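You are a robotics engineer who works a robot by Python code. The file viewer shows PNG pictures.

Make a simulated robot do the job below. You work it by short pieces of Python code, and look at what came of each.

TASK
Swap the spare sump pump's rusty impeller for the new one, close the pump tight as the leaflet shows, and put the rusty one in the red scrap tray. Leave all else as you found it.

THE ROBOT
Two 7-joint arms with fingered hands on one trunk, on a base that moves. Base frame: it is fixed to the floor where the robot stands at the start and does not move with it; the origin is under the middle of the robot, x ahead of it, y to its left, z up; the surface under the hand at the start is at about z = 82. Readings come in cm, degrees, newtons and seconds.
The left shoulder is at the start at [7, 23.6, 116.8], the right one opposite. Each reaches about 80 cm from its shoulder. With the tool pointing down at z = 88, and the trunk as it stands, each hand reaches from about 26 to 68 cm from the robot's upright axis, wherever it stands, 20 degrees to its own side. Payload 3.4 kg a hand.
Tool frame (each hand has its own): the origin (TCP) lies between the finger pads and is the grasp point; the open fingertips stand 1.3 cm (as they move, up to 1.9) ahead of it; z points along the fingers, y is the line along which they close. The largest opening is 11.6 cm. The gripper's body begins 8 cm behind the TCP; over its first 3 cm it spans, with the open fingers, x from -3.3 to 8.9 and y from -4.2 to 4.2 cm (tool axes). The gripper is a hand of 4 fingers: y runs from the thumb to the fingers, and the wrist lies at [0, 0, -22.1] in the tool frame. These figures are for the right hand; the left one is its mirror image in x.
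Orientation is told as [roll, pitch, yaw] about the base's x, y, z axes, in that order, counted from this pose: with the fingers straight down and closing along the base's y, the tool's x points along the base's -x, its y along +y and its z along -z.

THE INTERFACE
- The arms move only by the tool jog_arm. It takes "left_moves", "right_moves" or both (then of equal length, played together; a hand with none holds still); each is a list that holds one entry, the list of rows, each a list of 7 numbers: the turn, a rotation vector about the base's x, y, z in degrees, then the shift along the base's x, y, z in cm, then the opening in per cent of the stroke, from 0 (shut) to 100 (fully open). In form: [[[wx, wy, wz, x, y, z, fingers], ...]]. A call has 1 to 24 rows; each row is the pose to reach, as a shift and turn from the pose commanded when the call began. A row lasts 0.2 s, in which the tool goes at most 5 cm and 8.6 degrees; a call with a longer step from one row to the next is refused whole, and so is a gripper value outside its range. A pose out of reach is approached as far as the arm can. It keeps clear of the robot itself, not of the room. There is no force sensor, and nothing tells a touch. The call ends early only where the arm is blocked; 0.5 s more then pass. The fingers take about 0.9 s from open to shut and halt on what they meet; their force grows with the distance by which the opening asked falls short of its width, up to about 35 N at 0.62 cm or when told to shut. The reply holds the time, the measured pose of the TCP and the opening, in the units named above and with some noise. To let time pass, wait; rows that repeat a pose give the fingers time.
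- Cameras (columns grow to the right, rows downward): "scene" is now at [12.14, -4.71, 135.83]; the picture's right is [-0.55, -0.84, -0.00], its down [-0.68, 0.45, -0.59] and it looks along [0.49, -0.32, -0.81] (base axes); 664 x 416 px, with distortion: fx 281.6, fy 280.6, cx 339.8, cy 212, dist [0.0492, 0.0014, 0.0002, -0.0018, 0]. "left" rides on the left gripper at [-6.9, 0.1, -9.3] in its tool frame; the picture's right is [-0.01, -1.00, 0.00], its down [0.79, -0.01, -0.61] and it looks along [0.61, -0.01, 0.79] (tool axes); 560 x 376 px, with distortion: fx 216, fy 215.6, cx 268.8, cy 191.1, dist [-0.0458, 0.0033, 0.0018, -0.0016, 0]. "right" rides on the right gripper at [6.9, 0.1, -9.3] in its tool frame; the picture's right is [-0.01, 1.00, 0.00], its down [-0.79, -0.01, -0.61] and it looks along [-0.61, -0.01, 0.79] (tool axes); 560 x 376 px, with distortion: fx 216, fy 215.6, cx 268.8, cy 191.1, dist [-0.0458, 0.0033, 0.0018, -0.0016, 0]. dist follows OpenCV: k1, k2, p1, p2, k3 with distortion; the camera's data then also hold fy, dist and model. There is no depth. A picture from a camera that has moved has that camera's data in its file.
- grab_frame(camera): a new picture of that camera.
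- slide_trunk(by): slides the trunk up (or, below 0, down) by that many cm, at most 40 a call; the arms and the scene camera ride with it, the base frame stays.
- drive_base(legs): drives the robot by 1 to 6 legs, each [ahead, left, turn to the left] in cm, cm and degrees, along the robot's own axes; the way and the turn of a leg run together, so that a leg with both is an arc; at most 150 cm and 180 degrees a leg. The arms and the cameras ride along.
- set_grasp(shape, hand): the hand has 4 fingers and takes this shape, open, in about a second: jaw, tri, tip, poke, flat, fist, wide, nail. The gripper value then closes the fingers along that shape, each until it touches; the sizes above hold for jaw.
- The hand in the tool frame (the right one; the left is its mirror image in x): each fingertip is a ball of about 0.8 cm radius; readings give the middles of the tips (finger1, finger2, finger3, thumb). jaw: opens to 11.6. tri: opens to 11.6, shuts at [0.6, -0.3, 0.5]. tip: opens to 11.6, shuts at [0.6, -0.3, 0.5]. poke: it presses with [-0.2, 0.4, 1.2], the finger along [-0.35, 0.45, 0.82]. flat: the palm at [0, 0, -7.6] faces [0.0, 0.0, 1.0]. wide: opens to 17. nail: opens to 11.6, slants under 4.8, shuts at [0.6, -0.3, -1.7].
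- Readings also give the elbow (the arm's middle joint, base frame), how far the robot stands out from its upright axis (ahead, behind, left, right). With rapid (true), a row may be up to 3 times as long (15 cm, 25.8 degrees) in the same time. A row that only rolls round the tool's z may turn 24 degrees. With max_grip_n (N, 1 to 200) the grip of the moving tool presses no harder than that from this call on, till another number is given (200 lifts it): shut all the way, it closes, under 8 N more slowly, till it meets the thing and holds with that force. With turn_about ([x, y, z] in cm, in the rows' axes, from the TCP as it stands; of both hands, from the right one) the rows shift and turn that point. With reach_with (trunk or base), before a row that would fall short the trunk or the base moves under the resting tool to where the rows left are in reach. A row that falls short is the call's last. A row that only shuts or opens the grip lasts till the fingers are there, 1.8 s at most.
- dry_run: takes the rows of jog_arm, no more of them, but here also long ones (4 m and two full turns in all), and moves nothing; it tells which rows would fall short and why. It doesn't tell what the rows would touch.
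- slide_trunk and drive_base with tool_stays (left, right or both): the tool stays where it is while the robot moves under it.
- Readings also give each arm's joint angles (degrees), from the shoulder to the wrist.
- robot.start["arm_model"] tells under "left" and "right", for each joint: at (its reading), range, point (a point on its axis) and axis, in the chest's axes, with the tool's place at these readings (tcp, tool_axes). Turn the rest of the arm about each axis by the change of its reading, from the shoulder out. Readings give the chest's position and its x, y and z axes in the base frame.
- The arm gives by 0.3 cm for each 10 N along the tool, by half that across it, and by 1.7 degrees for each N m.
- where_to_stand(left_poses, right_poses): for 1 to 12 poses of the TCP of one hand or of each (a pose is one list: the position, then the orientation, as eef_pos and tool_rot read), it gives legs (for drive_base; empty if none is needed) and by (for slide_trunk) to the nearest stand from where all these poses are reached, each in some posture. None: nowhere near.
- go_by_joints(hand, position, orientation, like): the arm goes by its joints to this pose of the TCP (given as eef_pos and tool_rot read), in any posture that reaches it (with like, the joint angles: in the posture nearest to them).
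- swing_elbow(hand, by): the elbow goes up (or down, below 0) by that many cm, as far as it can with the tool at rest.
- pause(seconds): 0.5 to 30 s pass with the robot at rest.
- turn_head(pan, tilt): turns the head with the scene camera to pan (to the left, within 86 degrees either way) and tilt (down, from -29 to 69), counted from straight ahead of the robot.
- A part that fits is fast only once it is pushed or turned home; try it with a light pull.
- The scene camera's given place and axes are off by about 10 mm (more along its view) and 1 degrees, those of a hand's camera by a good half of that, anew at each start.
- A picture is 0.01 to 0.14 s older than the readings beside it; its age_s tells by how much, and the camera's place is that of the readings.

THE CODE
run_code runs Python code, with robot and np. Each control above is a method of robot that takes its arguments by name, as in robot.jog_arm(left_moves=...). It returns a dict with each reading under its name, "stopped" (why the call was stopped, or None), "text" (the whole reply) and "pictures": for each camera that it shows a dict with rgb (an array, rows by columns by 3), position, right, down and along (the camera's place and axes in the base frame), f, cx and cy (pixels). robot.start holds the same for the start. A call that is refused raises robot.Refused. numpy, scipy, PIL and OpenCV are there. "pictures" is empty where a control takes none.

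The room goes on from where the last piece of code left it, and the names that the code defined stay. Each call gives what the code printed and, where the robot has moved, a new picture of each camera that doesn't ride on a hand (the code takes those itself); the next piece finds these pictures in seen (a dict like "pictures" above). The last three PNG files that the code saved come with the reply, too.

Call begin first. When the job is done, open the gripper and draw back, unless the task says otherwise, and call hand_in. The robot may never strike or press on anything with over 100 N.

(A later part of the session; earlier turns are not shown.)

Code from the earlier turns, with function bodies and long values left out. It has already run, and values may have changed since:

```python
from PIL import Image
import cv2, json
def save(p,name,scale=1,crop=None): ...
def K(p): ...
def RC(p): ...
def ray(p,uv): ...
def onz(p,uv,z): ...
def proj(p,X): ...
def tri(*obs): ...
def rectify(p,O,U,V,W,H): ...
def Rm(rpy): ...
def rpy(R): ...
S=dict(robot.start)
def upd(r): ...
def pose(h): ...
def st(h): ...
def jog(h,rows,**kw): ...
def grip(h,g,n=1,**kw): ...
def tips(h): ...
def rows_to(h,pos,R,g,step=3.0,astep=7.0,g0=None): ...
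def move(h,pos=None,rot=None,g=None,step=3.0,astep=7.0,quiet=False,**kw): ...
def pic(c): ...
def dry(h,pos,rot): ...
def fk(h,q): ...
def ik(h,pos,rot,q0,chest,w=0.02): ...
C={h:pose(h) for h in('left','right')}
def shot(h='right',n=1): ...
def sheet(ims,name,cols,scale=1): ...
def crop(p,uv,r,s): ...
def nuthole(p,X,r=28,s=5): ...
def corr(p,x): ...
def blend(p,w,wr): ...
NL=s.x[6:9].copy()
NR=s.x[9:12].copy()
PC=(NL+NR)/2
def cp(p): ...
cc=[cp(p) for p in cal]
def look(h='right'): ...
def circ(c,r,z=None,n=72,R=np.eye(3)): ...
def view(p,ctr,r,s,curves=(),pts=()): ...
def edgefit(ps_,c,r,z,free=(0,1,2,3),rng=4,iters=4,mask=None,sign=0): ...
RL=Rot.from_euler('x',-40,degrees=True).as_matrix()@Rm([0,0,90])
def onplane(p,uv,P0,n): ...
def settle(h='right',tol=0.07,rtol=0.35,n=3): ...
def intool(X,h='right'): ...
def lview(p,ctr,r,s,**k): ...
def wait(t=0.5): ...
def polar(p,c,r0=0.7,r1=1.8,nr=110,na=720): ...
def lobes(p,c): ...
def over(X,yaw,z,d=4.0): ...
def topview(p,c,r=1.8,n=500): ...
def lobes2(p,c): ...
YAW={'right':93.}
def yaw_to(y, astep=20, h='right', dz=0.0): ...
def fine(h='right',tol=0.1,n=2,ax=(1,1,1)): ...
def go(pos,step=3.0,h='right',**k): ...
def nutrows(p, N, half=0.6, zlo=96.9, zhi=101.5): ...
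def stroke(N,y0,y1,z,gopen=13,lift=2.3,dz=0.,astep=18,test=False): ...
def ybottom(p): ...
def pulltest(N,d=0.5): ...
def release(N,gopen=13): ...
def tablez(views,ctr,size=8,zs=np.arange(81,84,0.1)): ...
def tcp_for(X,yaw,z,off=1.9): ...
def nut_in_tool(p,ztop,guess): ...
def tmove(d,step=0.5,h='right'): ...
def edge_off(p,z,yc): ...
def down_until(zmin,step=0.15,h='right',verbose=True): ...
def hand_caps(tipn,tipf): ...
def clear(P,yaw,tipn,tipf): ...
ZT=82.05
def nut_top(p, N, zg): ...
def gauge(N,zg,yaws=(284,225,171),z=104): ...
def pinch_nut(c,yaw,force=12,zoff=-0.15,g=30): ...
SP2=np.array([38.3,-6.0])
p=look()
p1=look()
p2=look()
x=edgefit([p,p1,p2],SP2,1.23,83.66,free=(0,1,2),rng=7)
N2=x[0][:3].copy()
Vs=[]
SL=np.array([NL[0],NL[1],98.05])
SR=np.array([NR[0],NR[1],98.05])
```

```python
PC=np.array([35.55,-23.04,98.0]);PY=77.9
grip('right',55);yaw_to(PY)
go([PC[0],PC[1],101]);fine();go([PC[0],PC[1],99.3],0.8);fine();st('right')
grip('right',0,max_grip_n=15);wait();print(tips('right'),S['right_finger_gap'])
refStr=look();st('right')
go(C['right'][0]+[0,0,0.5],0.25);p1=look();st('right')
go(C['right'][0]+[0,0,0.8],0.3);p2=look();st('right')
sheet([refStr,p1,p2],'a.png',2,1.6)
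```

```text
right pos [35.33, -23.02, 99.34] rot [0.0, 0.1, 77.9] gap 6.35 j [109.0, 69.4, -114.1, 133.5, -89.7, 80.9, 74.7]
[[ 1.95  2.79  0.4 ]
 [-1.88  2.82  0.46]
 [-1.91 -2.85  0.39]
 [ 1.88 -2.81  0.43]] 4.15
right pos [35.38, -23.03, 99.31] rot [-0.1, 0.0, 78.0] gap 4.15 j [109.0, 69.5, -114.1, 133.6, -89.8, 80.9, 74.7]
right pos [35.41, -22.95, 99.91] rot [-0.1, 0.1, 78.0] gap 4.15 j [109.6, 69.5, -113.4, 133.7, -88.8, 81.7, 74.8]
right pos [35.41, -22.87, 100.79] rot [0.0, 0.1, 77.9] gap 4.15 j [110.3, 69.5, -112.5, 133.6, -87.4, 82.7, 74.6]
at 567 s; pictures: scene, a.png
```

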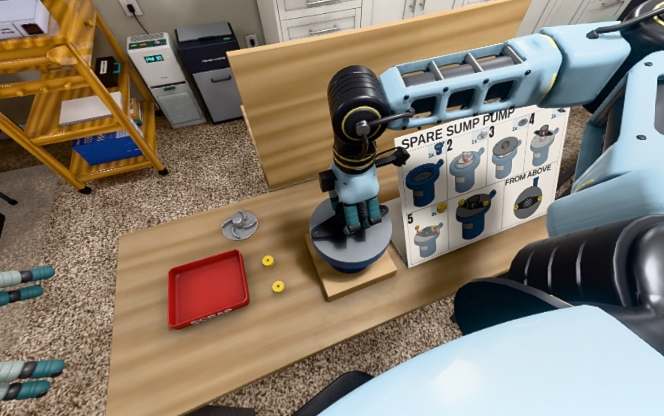

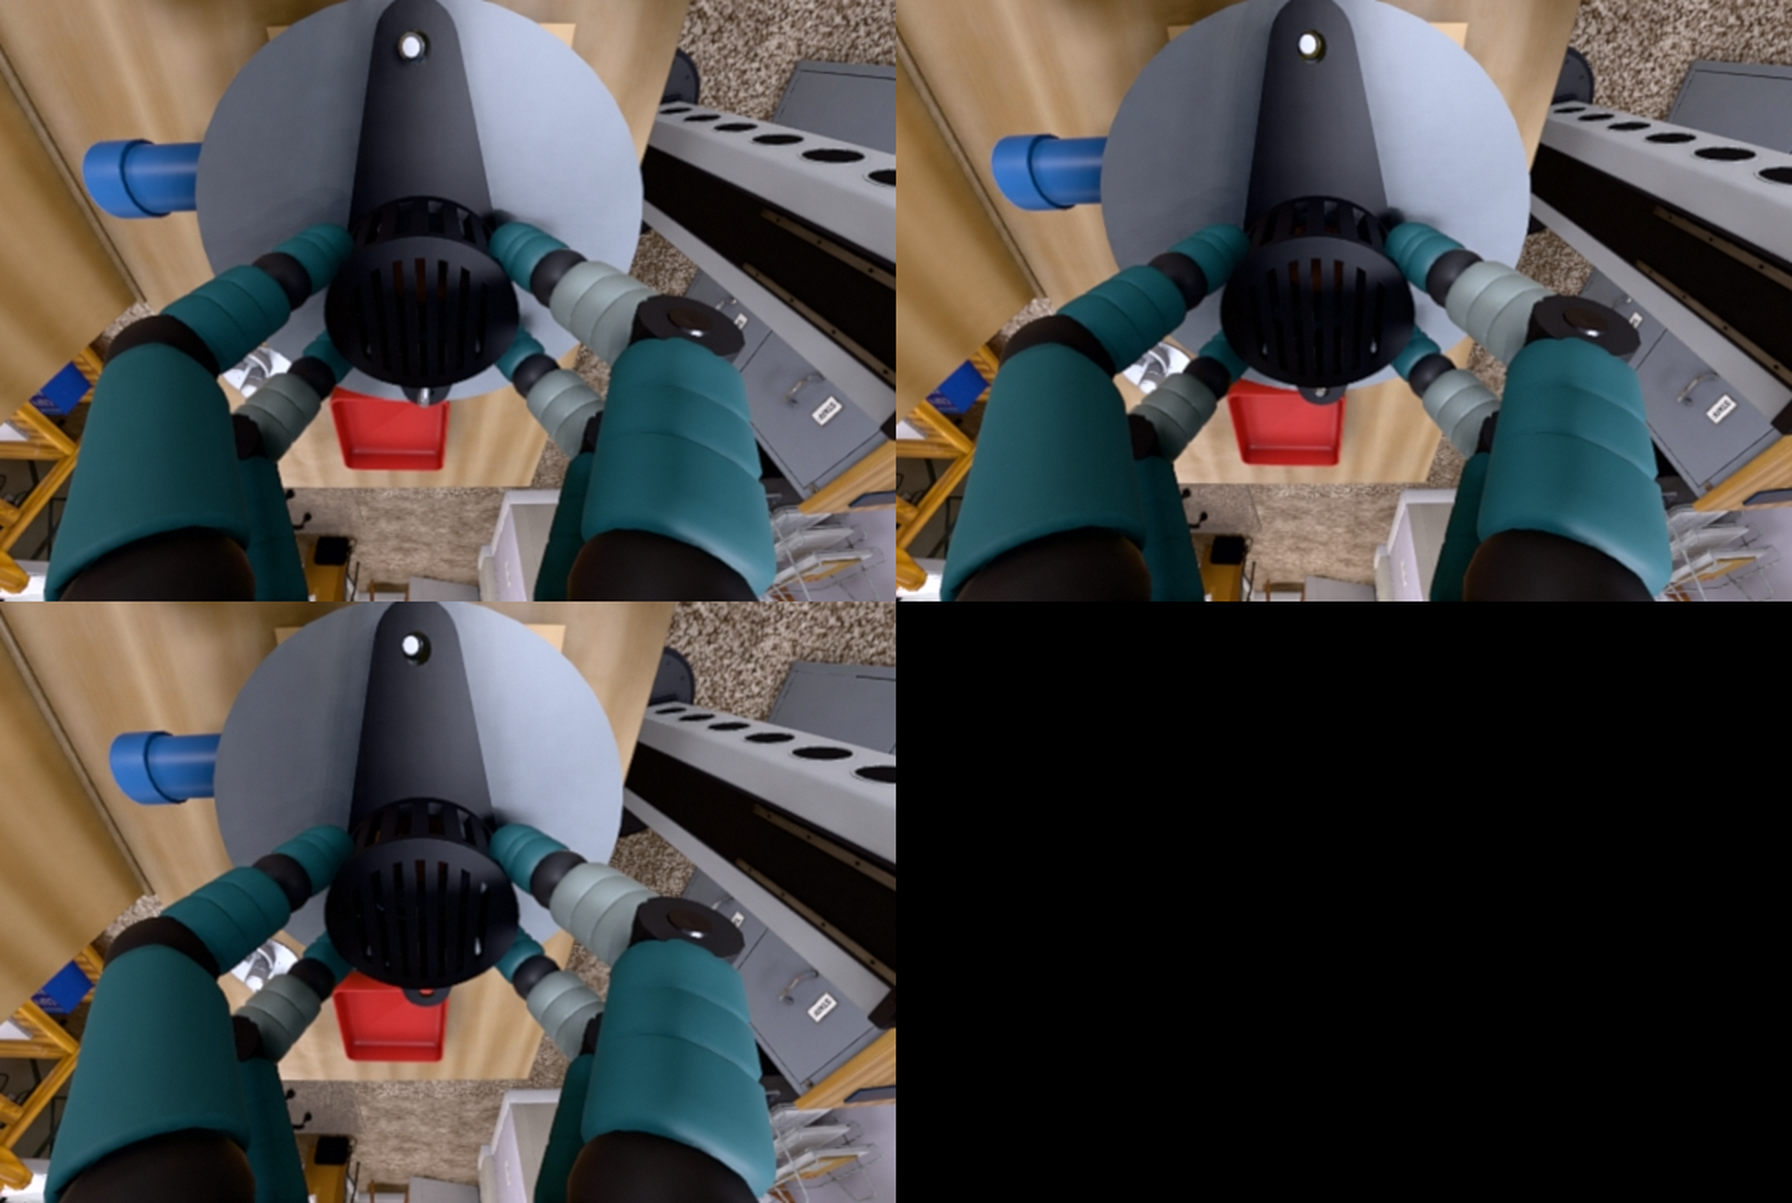

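```python
go([PC[0],PC[1],106],1)
pcov=look()
SS=np.array([32.8,5.0])
dry('right',[SS[0],SS[1],104],[0,0,PY]);dry('right',[SS[0],SS[1],84.4],[0,0,PY])
st('left');print(S['left_elbow'])
save(pcov,'a.png',2)
```

```text
[np.float64(32.8), np.float64(5.0), 104] [0, 0, 77.9] every row is in reach
right fingertips at the last pose, as now bent (base frame): [[29.5, 3.9, 103.7], [30.3, 7.6, 103.7], [35.9, 6.4, 103.7], [35.0, 2.8, 103.7]]
[np.float64(32.8), np.float64(5.0), 84.4] [0, 0, 77.9] every row is in reach
right fingertips at the last pose, as now bent (base frame): [[29.5, 3.9, 84.1], [30.3, 7.6, 84.1], [35.9, 6.4, 84.1], [35.0, 2.8, 84.1]]
left pos [40.12, 19.7, 105.91] rot [0.1, 40.0, 89.9] gap 11.58 j [93.4, 80.8, -94.5, 118.3, -56.1, 65.9, 29.4]
[14.04, 50.13, 123.96]
at 569 s; pictures: scene, a.png
```

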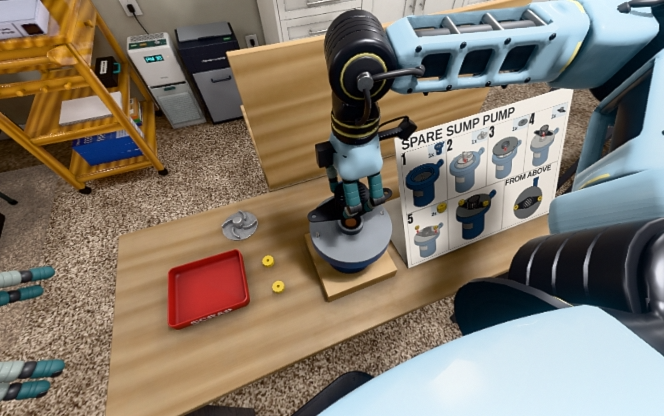

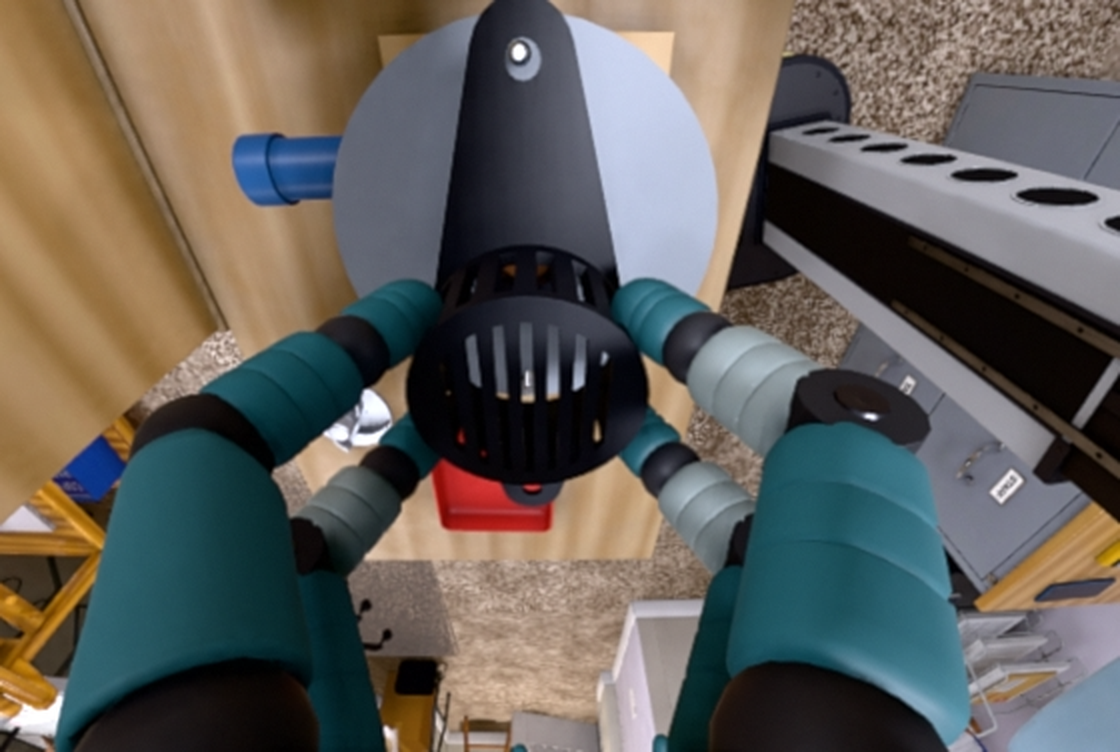

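```python
move('left',[42,28,108],RL,quiet=True)
go([35,-8,104],3);go([SS[0],SS[1],100],3);go([SS[0],SS[1],87],2);fine();st('right');print(S['right_elbow'])
p=look();save(p,'a.png',2)
```

```text
right pos [32.85, 5.03, 87.04] rot [-0.1, 0.1, 77.9] gap 4.1 j [92.7, 2.0, -117.7, 102.1, -93.5, 62.5, 112.4]
[34.65, -21.94, 123.48]
at 579 s; pictures: scene, a.png
```

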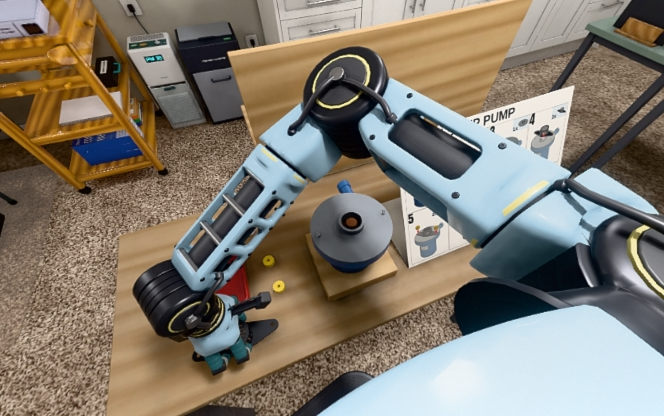

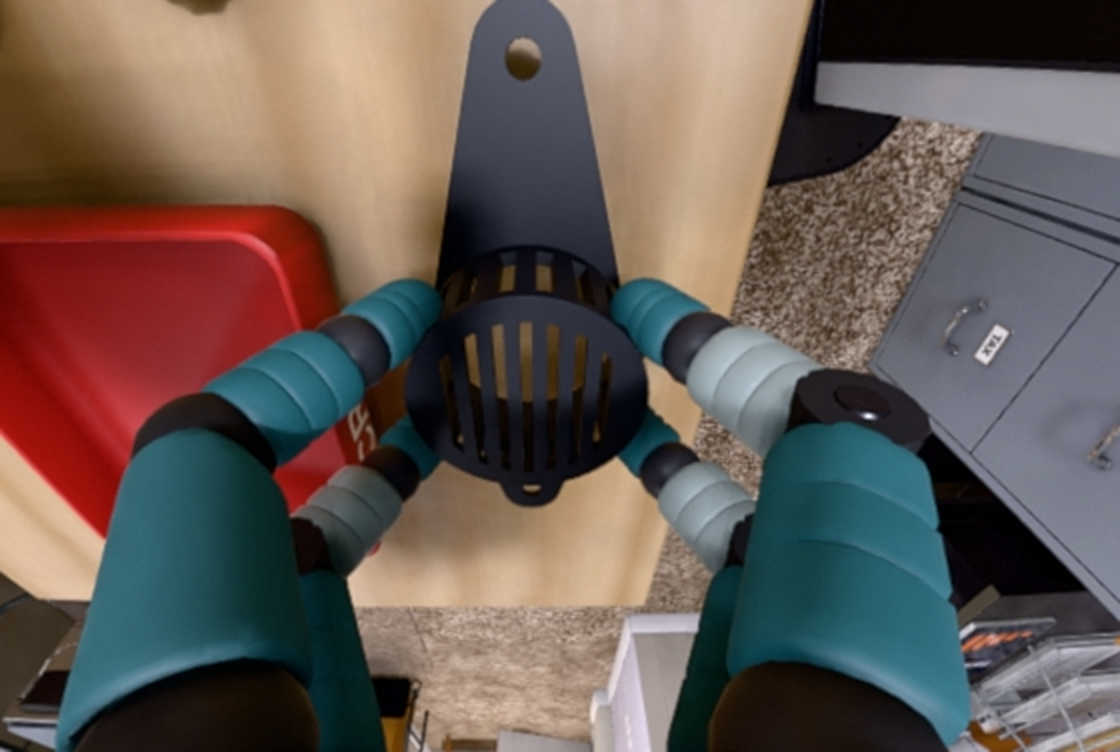

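```python
strHeld=p
go([SS[0],SS[1],85],0.7);fine();go([SS[0],SS[1],84.5],0.25);wait();st('right');go([SS[0],SS[1],84.3],0.2);wait();st('right')
grip('right',55);pS0=look();st('right')
go([SS[0],SS[1],90],1.5);pS1=look()
go([34,0,104],3);go([PC[0],PC[1],106],3);grip('right',80);go([PC[0],PC[1],103],1.5)
Vc=[]
for y in (0,78,168,258):
    yaw_to(y);Vc.append(look())
sheet(Vc,'a.png',2,1.6);sheet([pS0,pS1],'b.png',2,1.4)
```

```text
right pos [32.88, 5.11, 84.49] rot [-0.1, 0.1, 77.9] gap 4.13 j [89.7, 0.6, -119.9, 99.1, -95.8, 60.6, 112.2]
right pos [33.05, 4.95, 84.46] rot [0.0, 0.1, 77.9] gap 4.11 j [89.5, 0.7, -120.0, 98.8, -95.7, 60.5, 111.8]
right pos [33.07, 5.1, 84.31] rot [-0.1, 0.1, 77.9] gap 6.36 j [89.4, 0.6, -120.1, 98.7, -95.8, 60.4, 111.9]
at 603 s; pictures: scene, a.png, b.png
```

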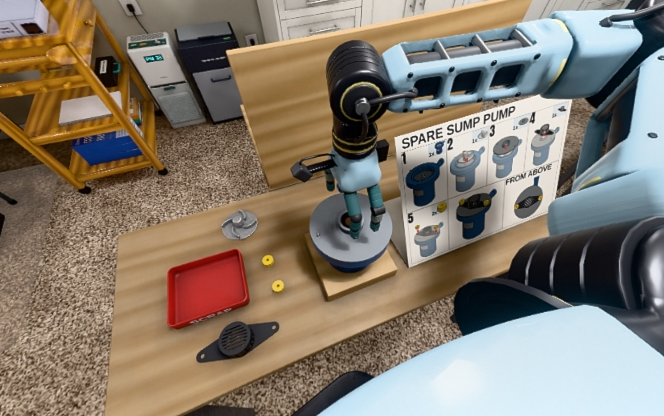

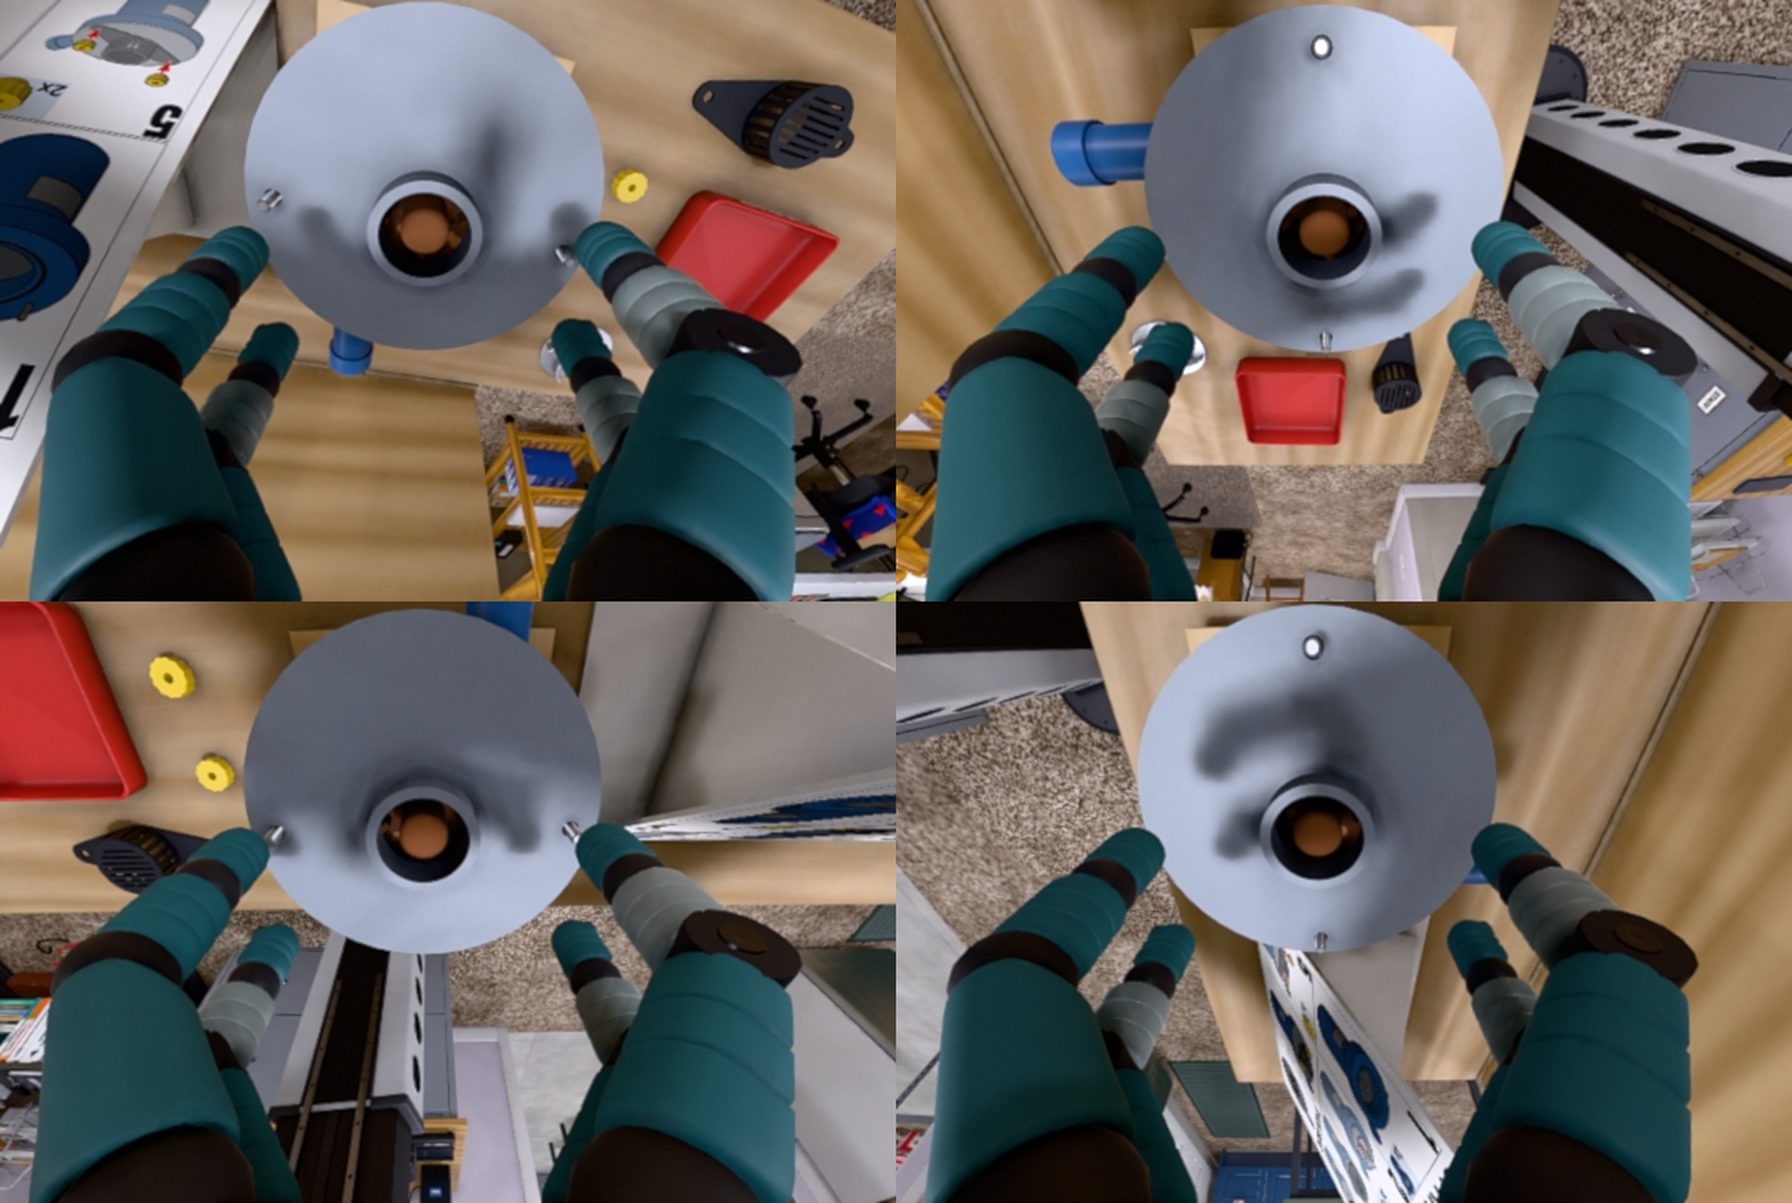

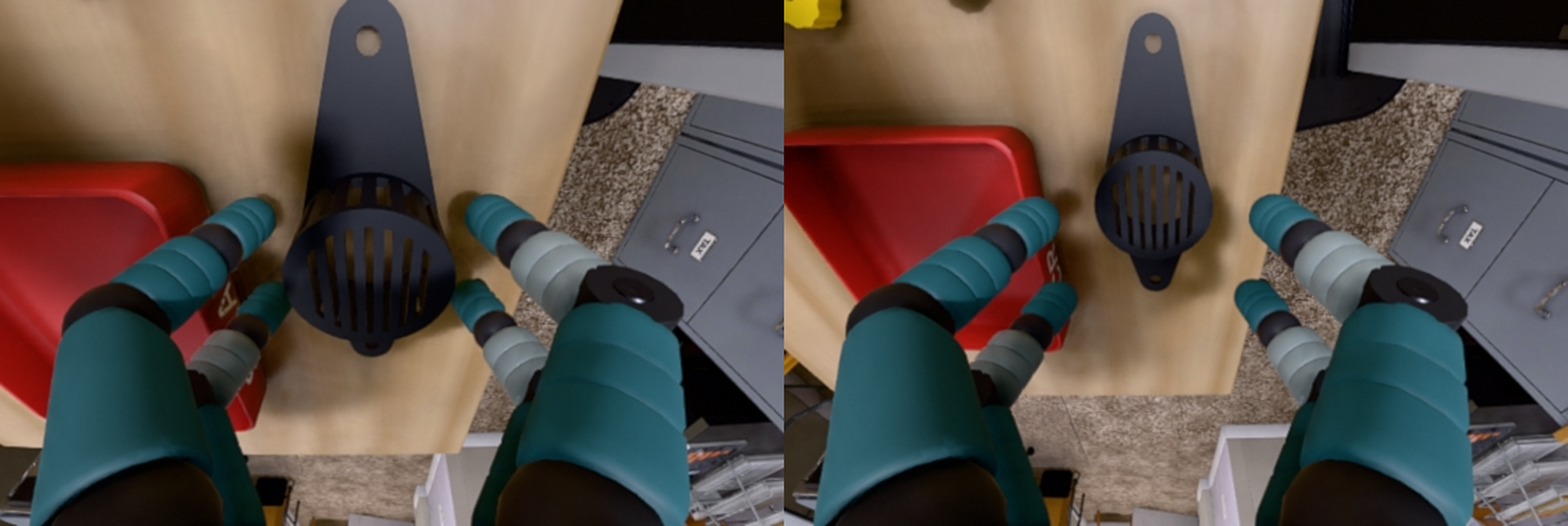

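```python
ni=edgefit(Vc,PC,1.65,98.2,rng=5,sign=1);print('neck inner',ni)
no=edgefit(Vc,PC,2.15,ni[0][2],free=(0,1,3),rng=3);print('neck outer',no)
hb=edgefit(Vc,PC,0.95,97.3,rng=4,sign=-1);print('hub',hb)
sheet([view(q,[PC[0],PC[1],97.5],55,6,[circ(ni[0][:3],ni[0][3]),circ(no[0][:3],no[0][3]),circ(no[0][:3],no[0][3],96.96),circ(hb[0][:3],hb[0][3])]) for q in Vc[:2]],'a.png',2)
ms=[rectify(q,np.array([72,5,ZT]),np.array([0,-45,0]),np.array([-35,0,0]),900,700) for q in (cc[0],cc[5],cc[4],cc[1])]
for m in ms:
    cv2.circle(m,(int((5+19.5)*20),int((72-54.3)*20)),160,(255,0,0),1)
sheet(ms,'b.png',2)
```

```text
neck inner (array([ 35.58, -23.06,  98.32,   1.97]), 356, 0.03294916860630903)
neck outer (array([ 35.58, -23.06,  98.32,   1.97]), 356, 0.03252775574694122)
hub (array([ 35.58, -23.09,  97.69,   1.05]), 338, 0.03266465886936565)
at 603 s; pictures: a.png, b.png
```

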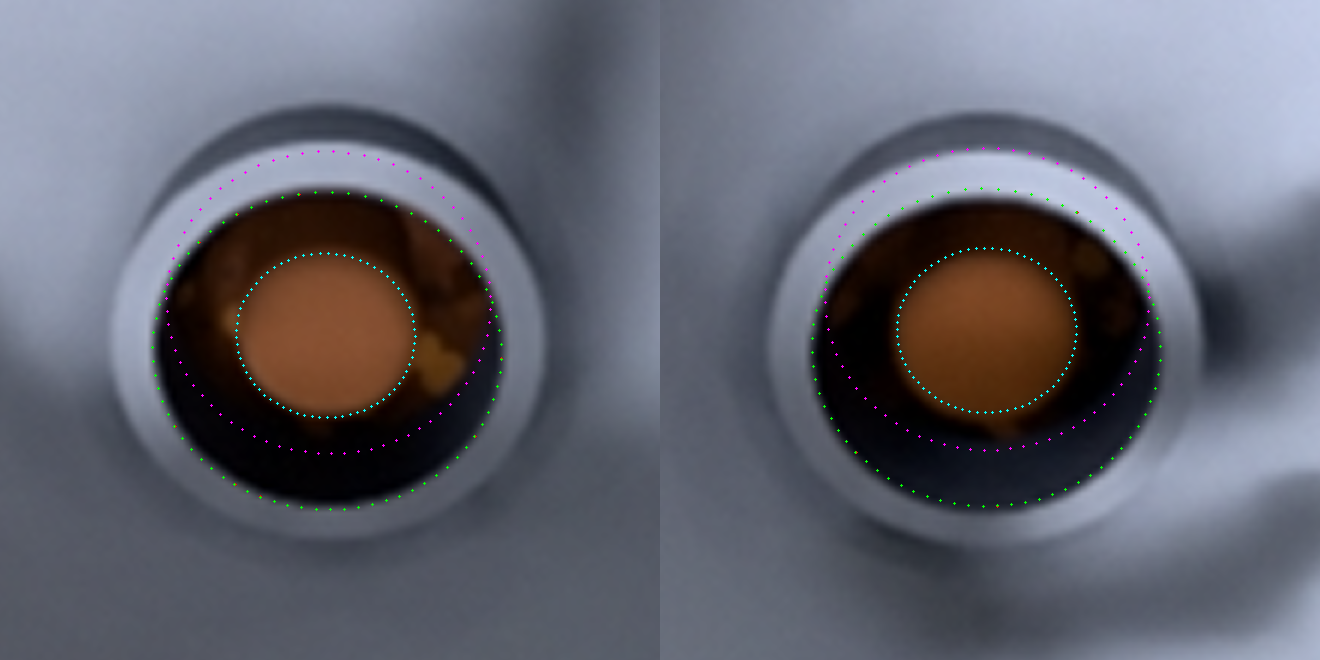

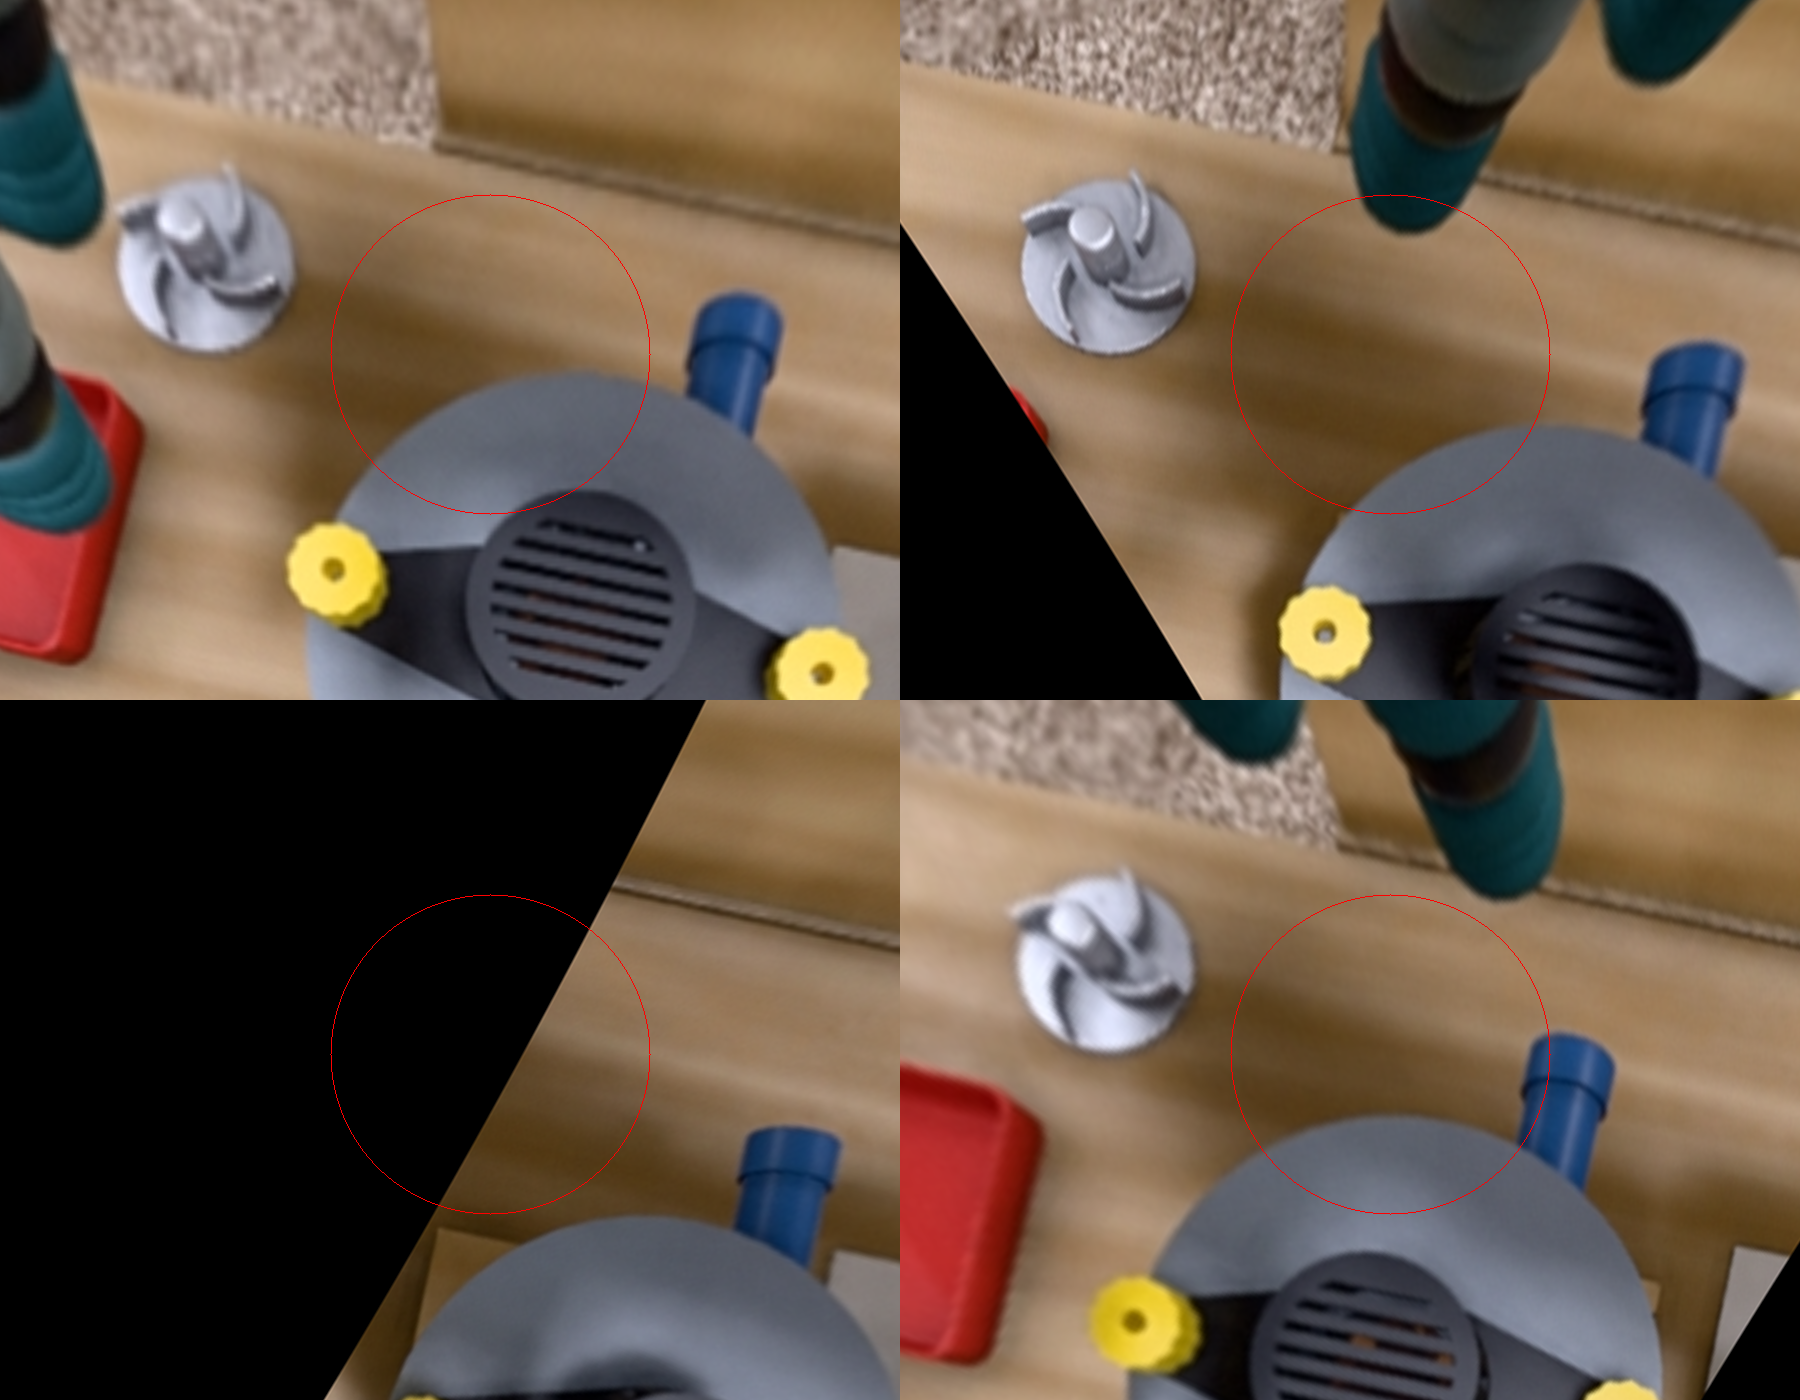

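```python
PC=np.array([35.56,-23.05,98.0])
yaw_to(PY);grip('right',45)
go([PC[0],PC[1],100]);fine();go([PC[0],PC[1],98.3],0.6);fine();st('right')
grip('right',0,max_grip_n=25);wait();print(tips('right'),S['right_finger_gap'])
refCov=look();st('right')
go(C['right'][0]+[0,0,0.6],0.25);p1=look();st('right');print(tips('right'))
go(C['right'][0]+[0,0,1.0],0.3);p2=look();st('right');wait(2);p3=look();print(tips('right'))
sheet([refCov,p1,p2,p3],'a.png',2,1.6)
```

```text
right pos [35.52, -22.98, 98.3] rot [0.4, -0.2, 77.9] gap 5.19 j [108.4, 68.9, -115.3, 132.8, -90.5, 79.6, 74.5]
[[ 1.87  2.26  0.43]
 [-1.85  2.1   0.35]
 [-1.83 -2.14  0.36]
 [ 1.95 -2.2   0.35]] 3.1
right pos [35.41, -22.9, 98.2] rot [0.4, -0.2, 78.0] gap 3.09 j [108.3, 69.0, -115.3, 133.0, -90.6, 79.6, 74.6]
right pos [35.55, -23.01, 99.13] rot [0.4, -0.2, 77.9] gap 3.07 j [107.7, 69.3, -113.7, 133.0, -90.1, 80.6, 74.5]
[[ 1.87  2.26  0.43]
 [-1.85  2.1   0.35]
 [-1.83 -2.14  0.36]
 [ 1.92 -2.09  0.39]]
right pos [35.45, -23.05, 99.98] rot [0.4, -0.2, 77.9] gap 3.09 j [108.7, 69.6, -112.6, 133.1, -88.5, 81.9, 74.1]
[[ 1.87  2.26  0.43]
 [-1.85  2.1   0.35]
 [-1.83 -2.14  0.36]
 [ 1.93 -2.11  0.4 ]]
at 624 s; pictures: scene, a.png
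```

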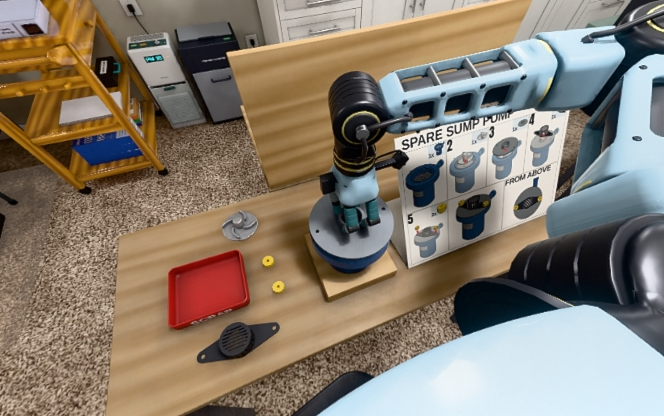

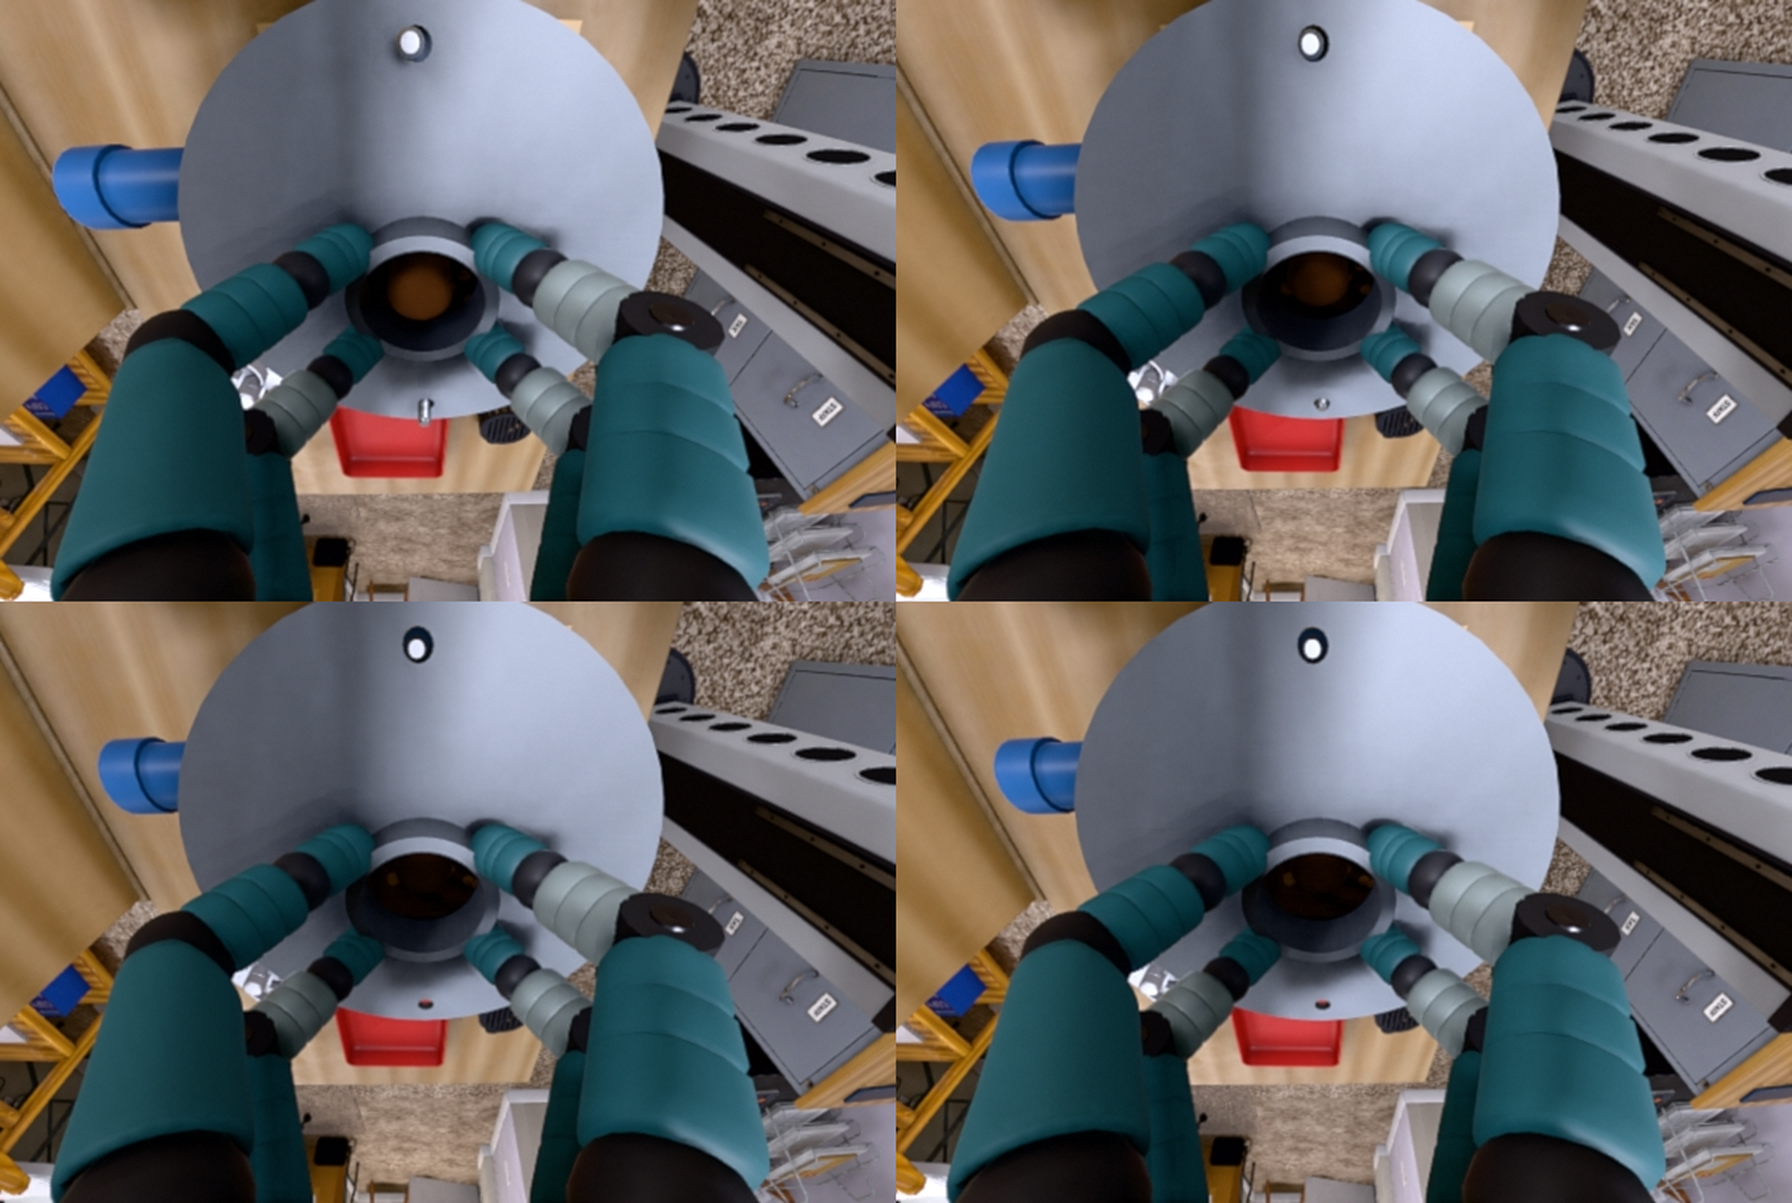

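```python
go([PC[0],PC[1],103],0.8)
move('left',[40,2,100],RL,quiet=True)
pl=look('left');Image.fromarray(lview(pl,[PC[0],PC[1],99],90,6)).save('a.png')
move('left',[42,28,108],RL,quiet=True)
CS=np.array([54.2,-19.5])
dry('right',[CS[0],CS[1],103],[0,0,PY]);dry('right',[CS[0],CS[1],83.7],[0,0,PY])
```

```text
[np.float64(54.2), np.float64(-19.5), 103] [0, 0, 77.9] every row is in reach
right fingertips at the last pose, as now bent (base frame): [[51.6, -20.8, 102.6], [52.5, -17.1, 102.6], [56.6, -18.0, 102.6], [55.9, -21.7, 102.6]]
[np.float64(54.2), np.float64(-19.5), 83.7] [0, 0, 77.9] every row is in reach
right fingertips at the last pose, as now bent (base frame): [[51.6, -20.8, 83.3], [52.5, -17.1, 83.3], [56.6, -18.0, 83.3], [55.9, -21.7, 83.3]]
at 633 s; pictures: scene, a.png
```

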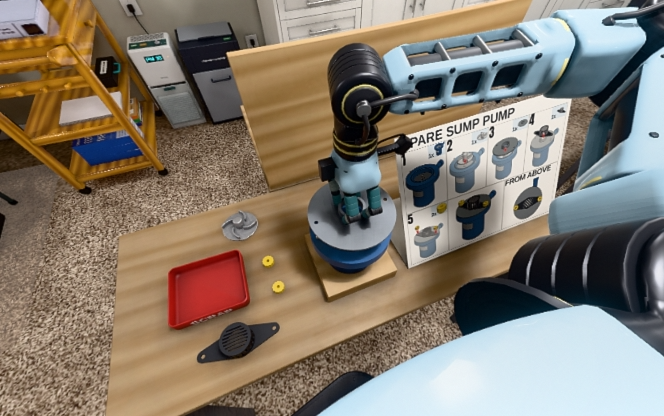

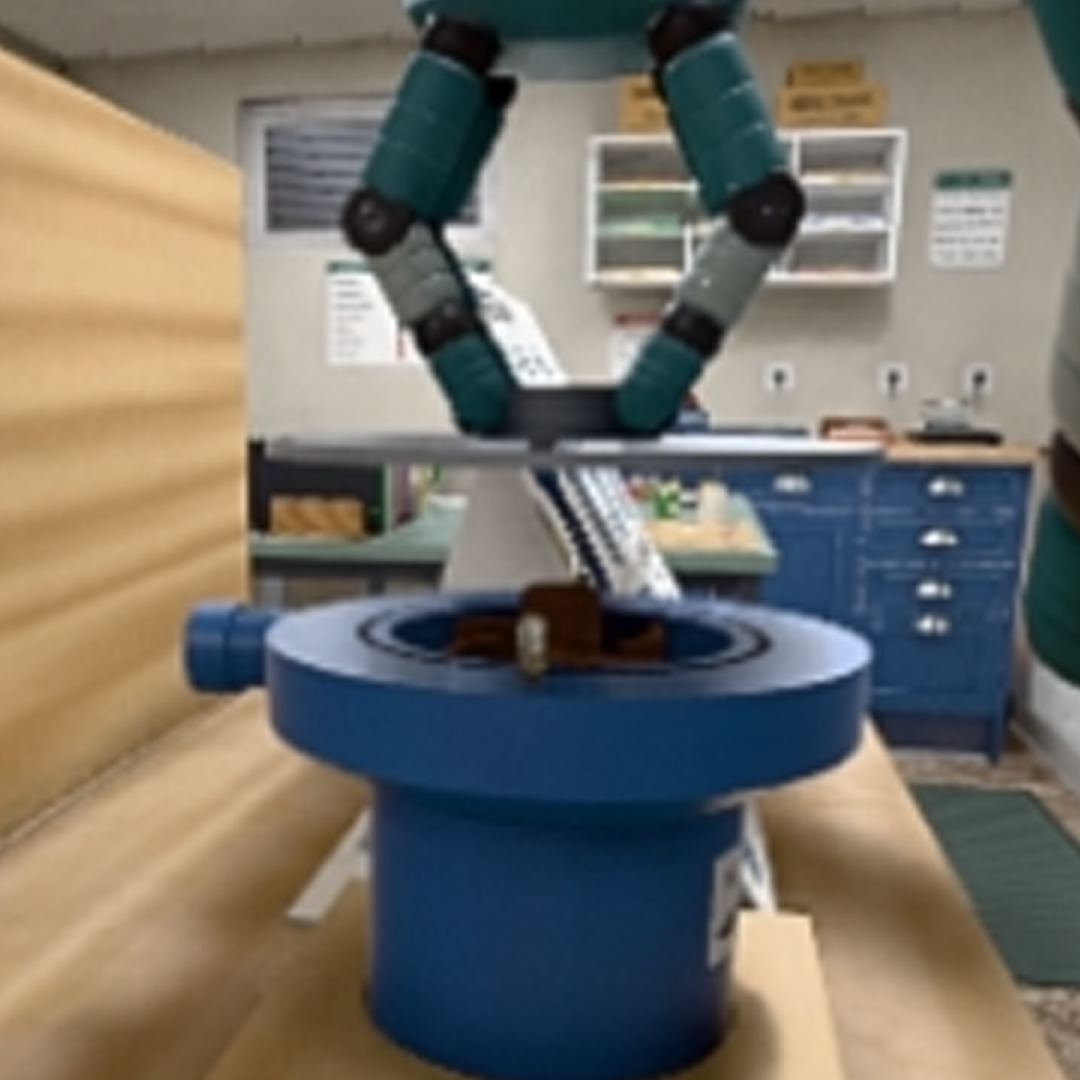

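```python
go([CS[0],CS[1],103],2);fine();st('right');print(S['right_elbow']);p1=look()
go([CS[0],CS[1],92],1.5);fine();st('right');print(S['right_elbow']);p2=look()
sheet([p1,p2],'a.png',2,1.6)
```

```text
right pos [54.1, -19.58, 103.1] rot [0.3, 0.0, 77.9] gap 3.04 j [104.9, 37.8, -108.2, 83.4, -77.1, 82.6, 55.0]
[29.61, -38.1, 128.68]
right pos [54.25, -19.43, 92.02] rot [0.3, 0.0, 77.9] gap 3.03 j [93.3, 35.0, -111.5, 79.7, -83.4, 71.2, 55.2]
[30.73, -37.29, 123.87]
at 641 s; pictures: scene, a.png
```

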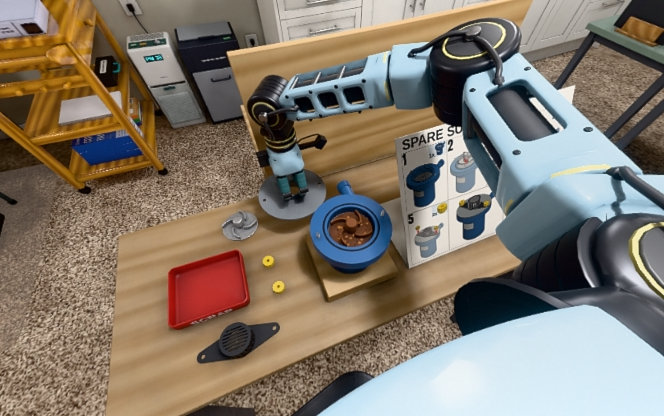

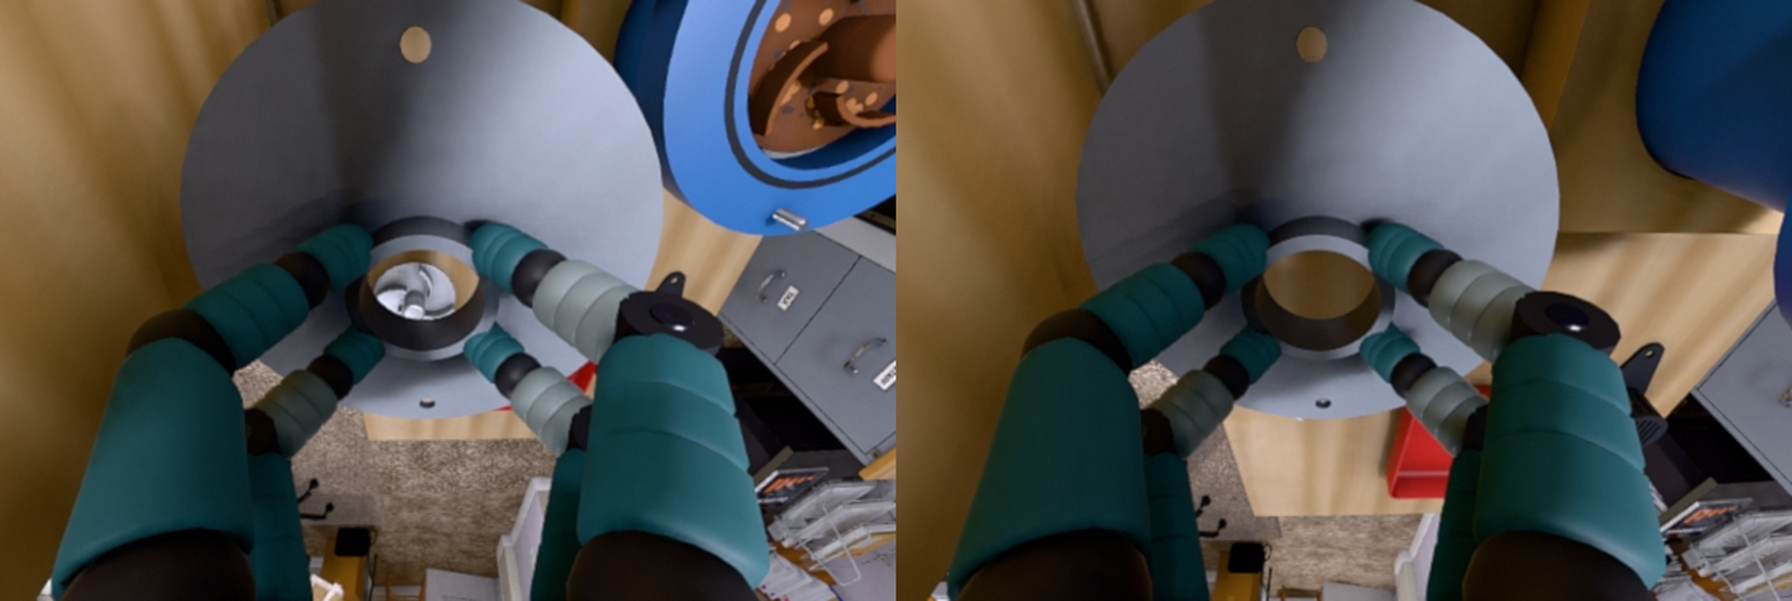

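```python
print('pipe end',tri((Vc[1],(99,94)),(Vc[0],(219,226)),(cc[5],(1428-1120,553-376))))
go([CS[0],CS[1],86.5],1.2);fine();p1=look();st('right');print(S['right_elbow'])
save(p1,'a.png',2);save(pic('scene'),'b.png',5,(220,100,420,260))
```

```text
pipe end (array([ 46.02, -28.3 ,  95.31]), [0.85, 0.14, 0.95])
right pos [54.19, -19.42, 86.44] rot [-0.2, 0.2, 77.9] gap 3.03 j [88.0, 32.0, -114.6, 75.2, -85.1, 64.7, 54.6]
[31.85, -35.7, 121.4]
at 646 s; pictures: scene, a.png, b.png
```

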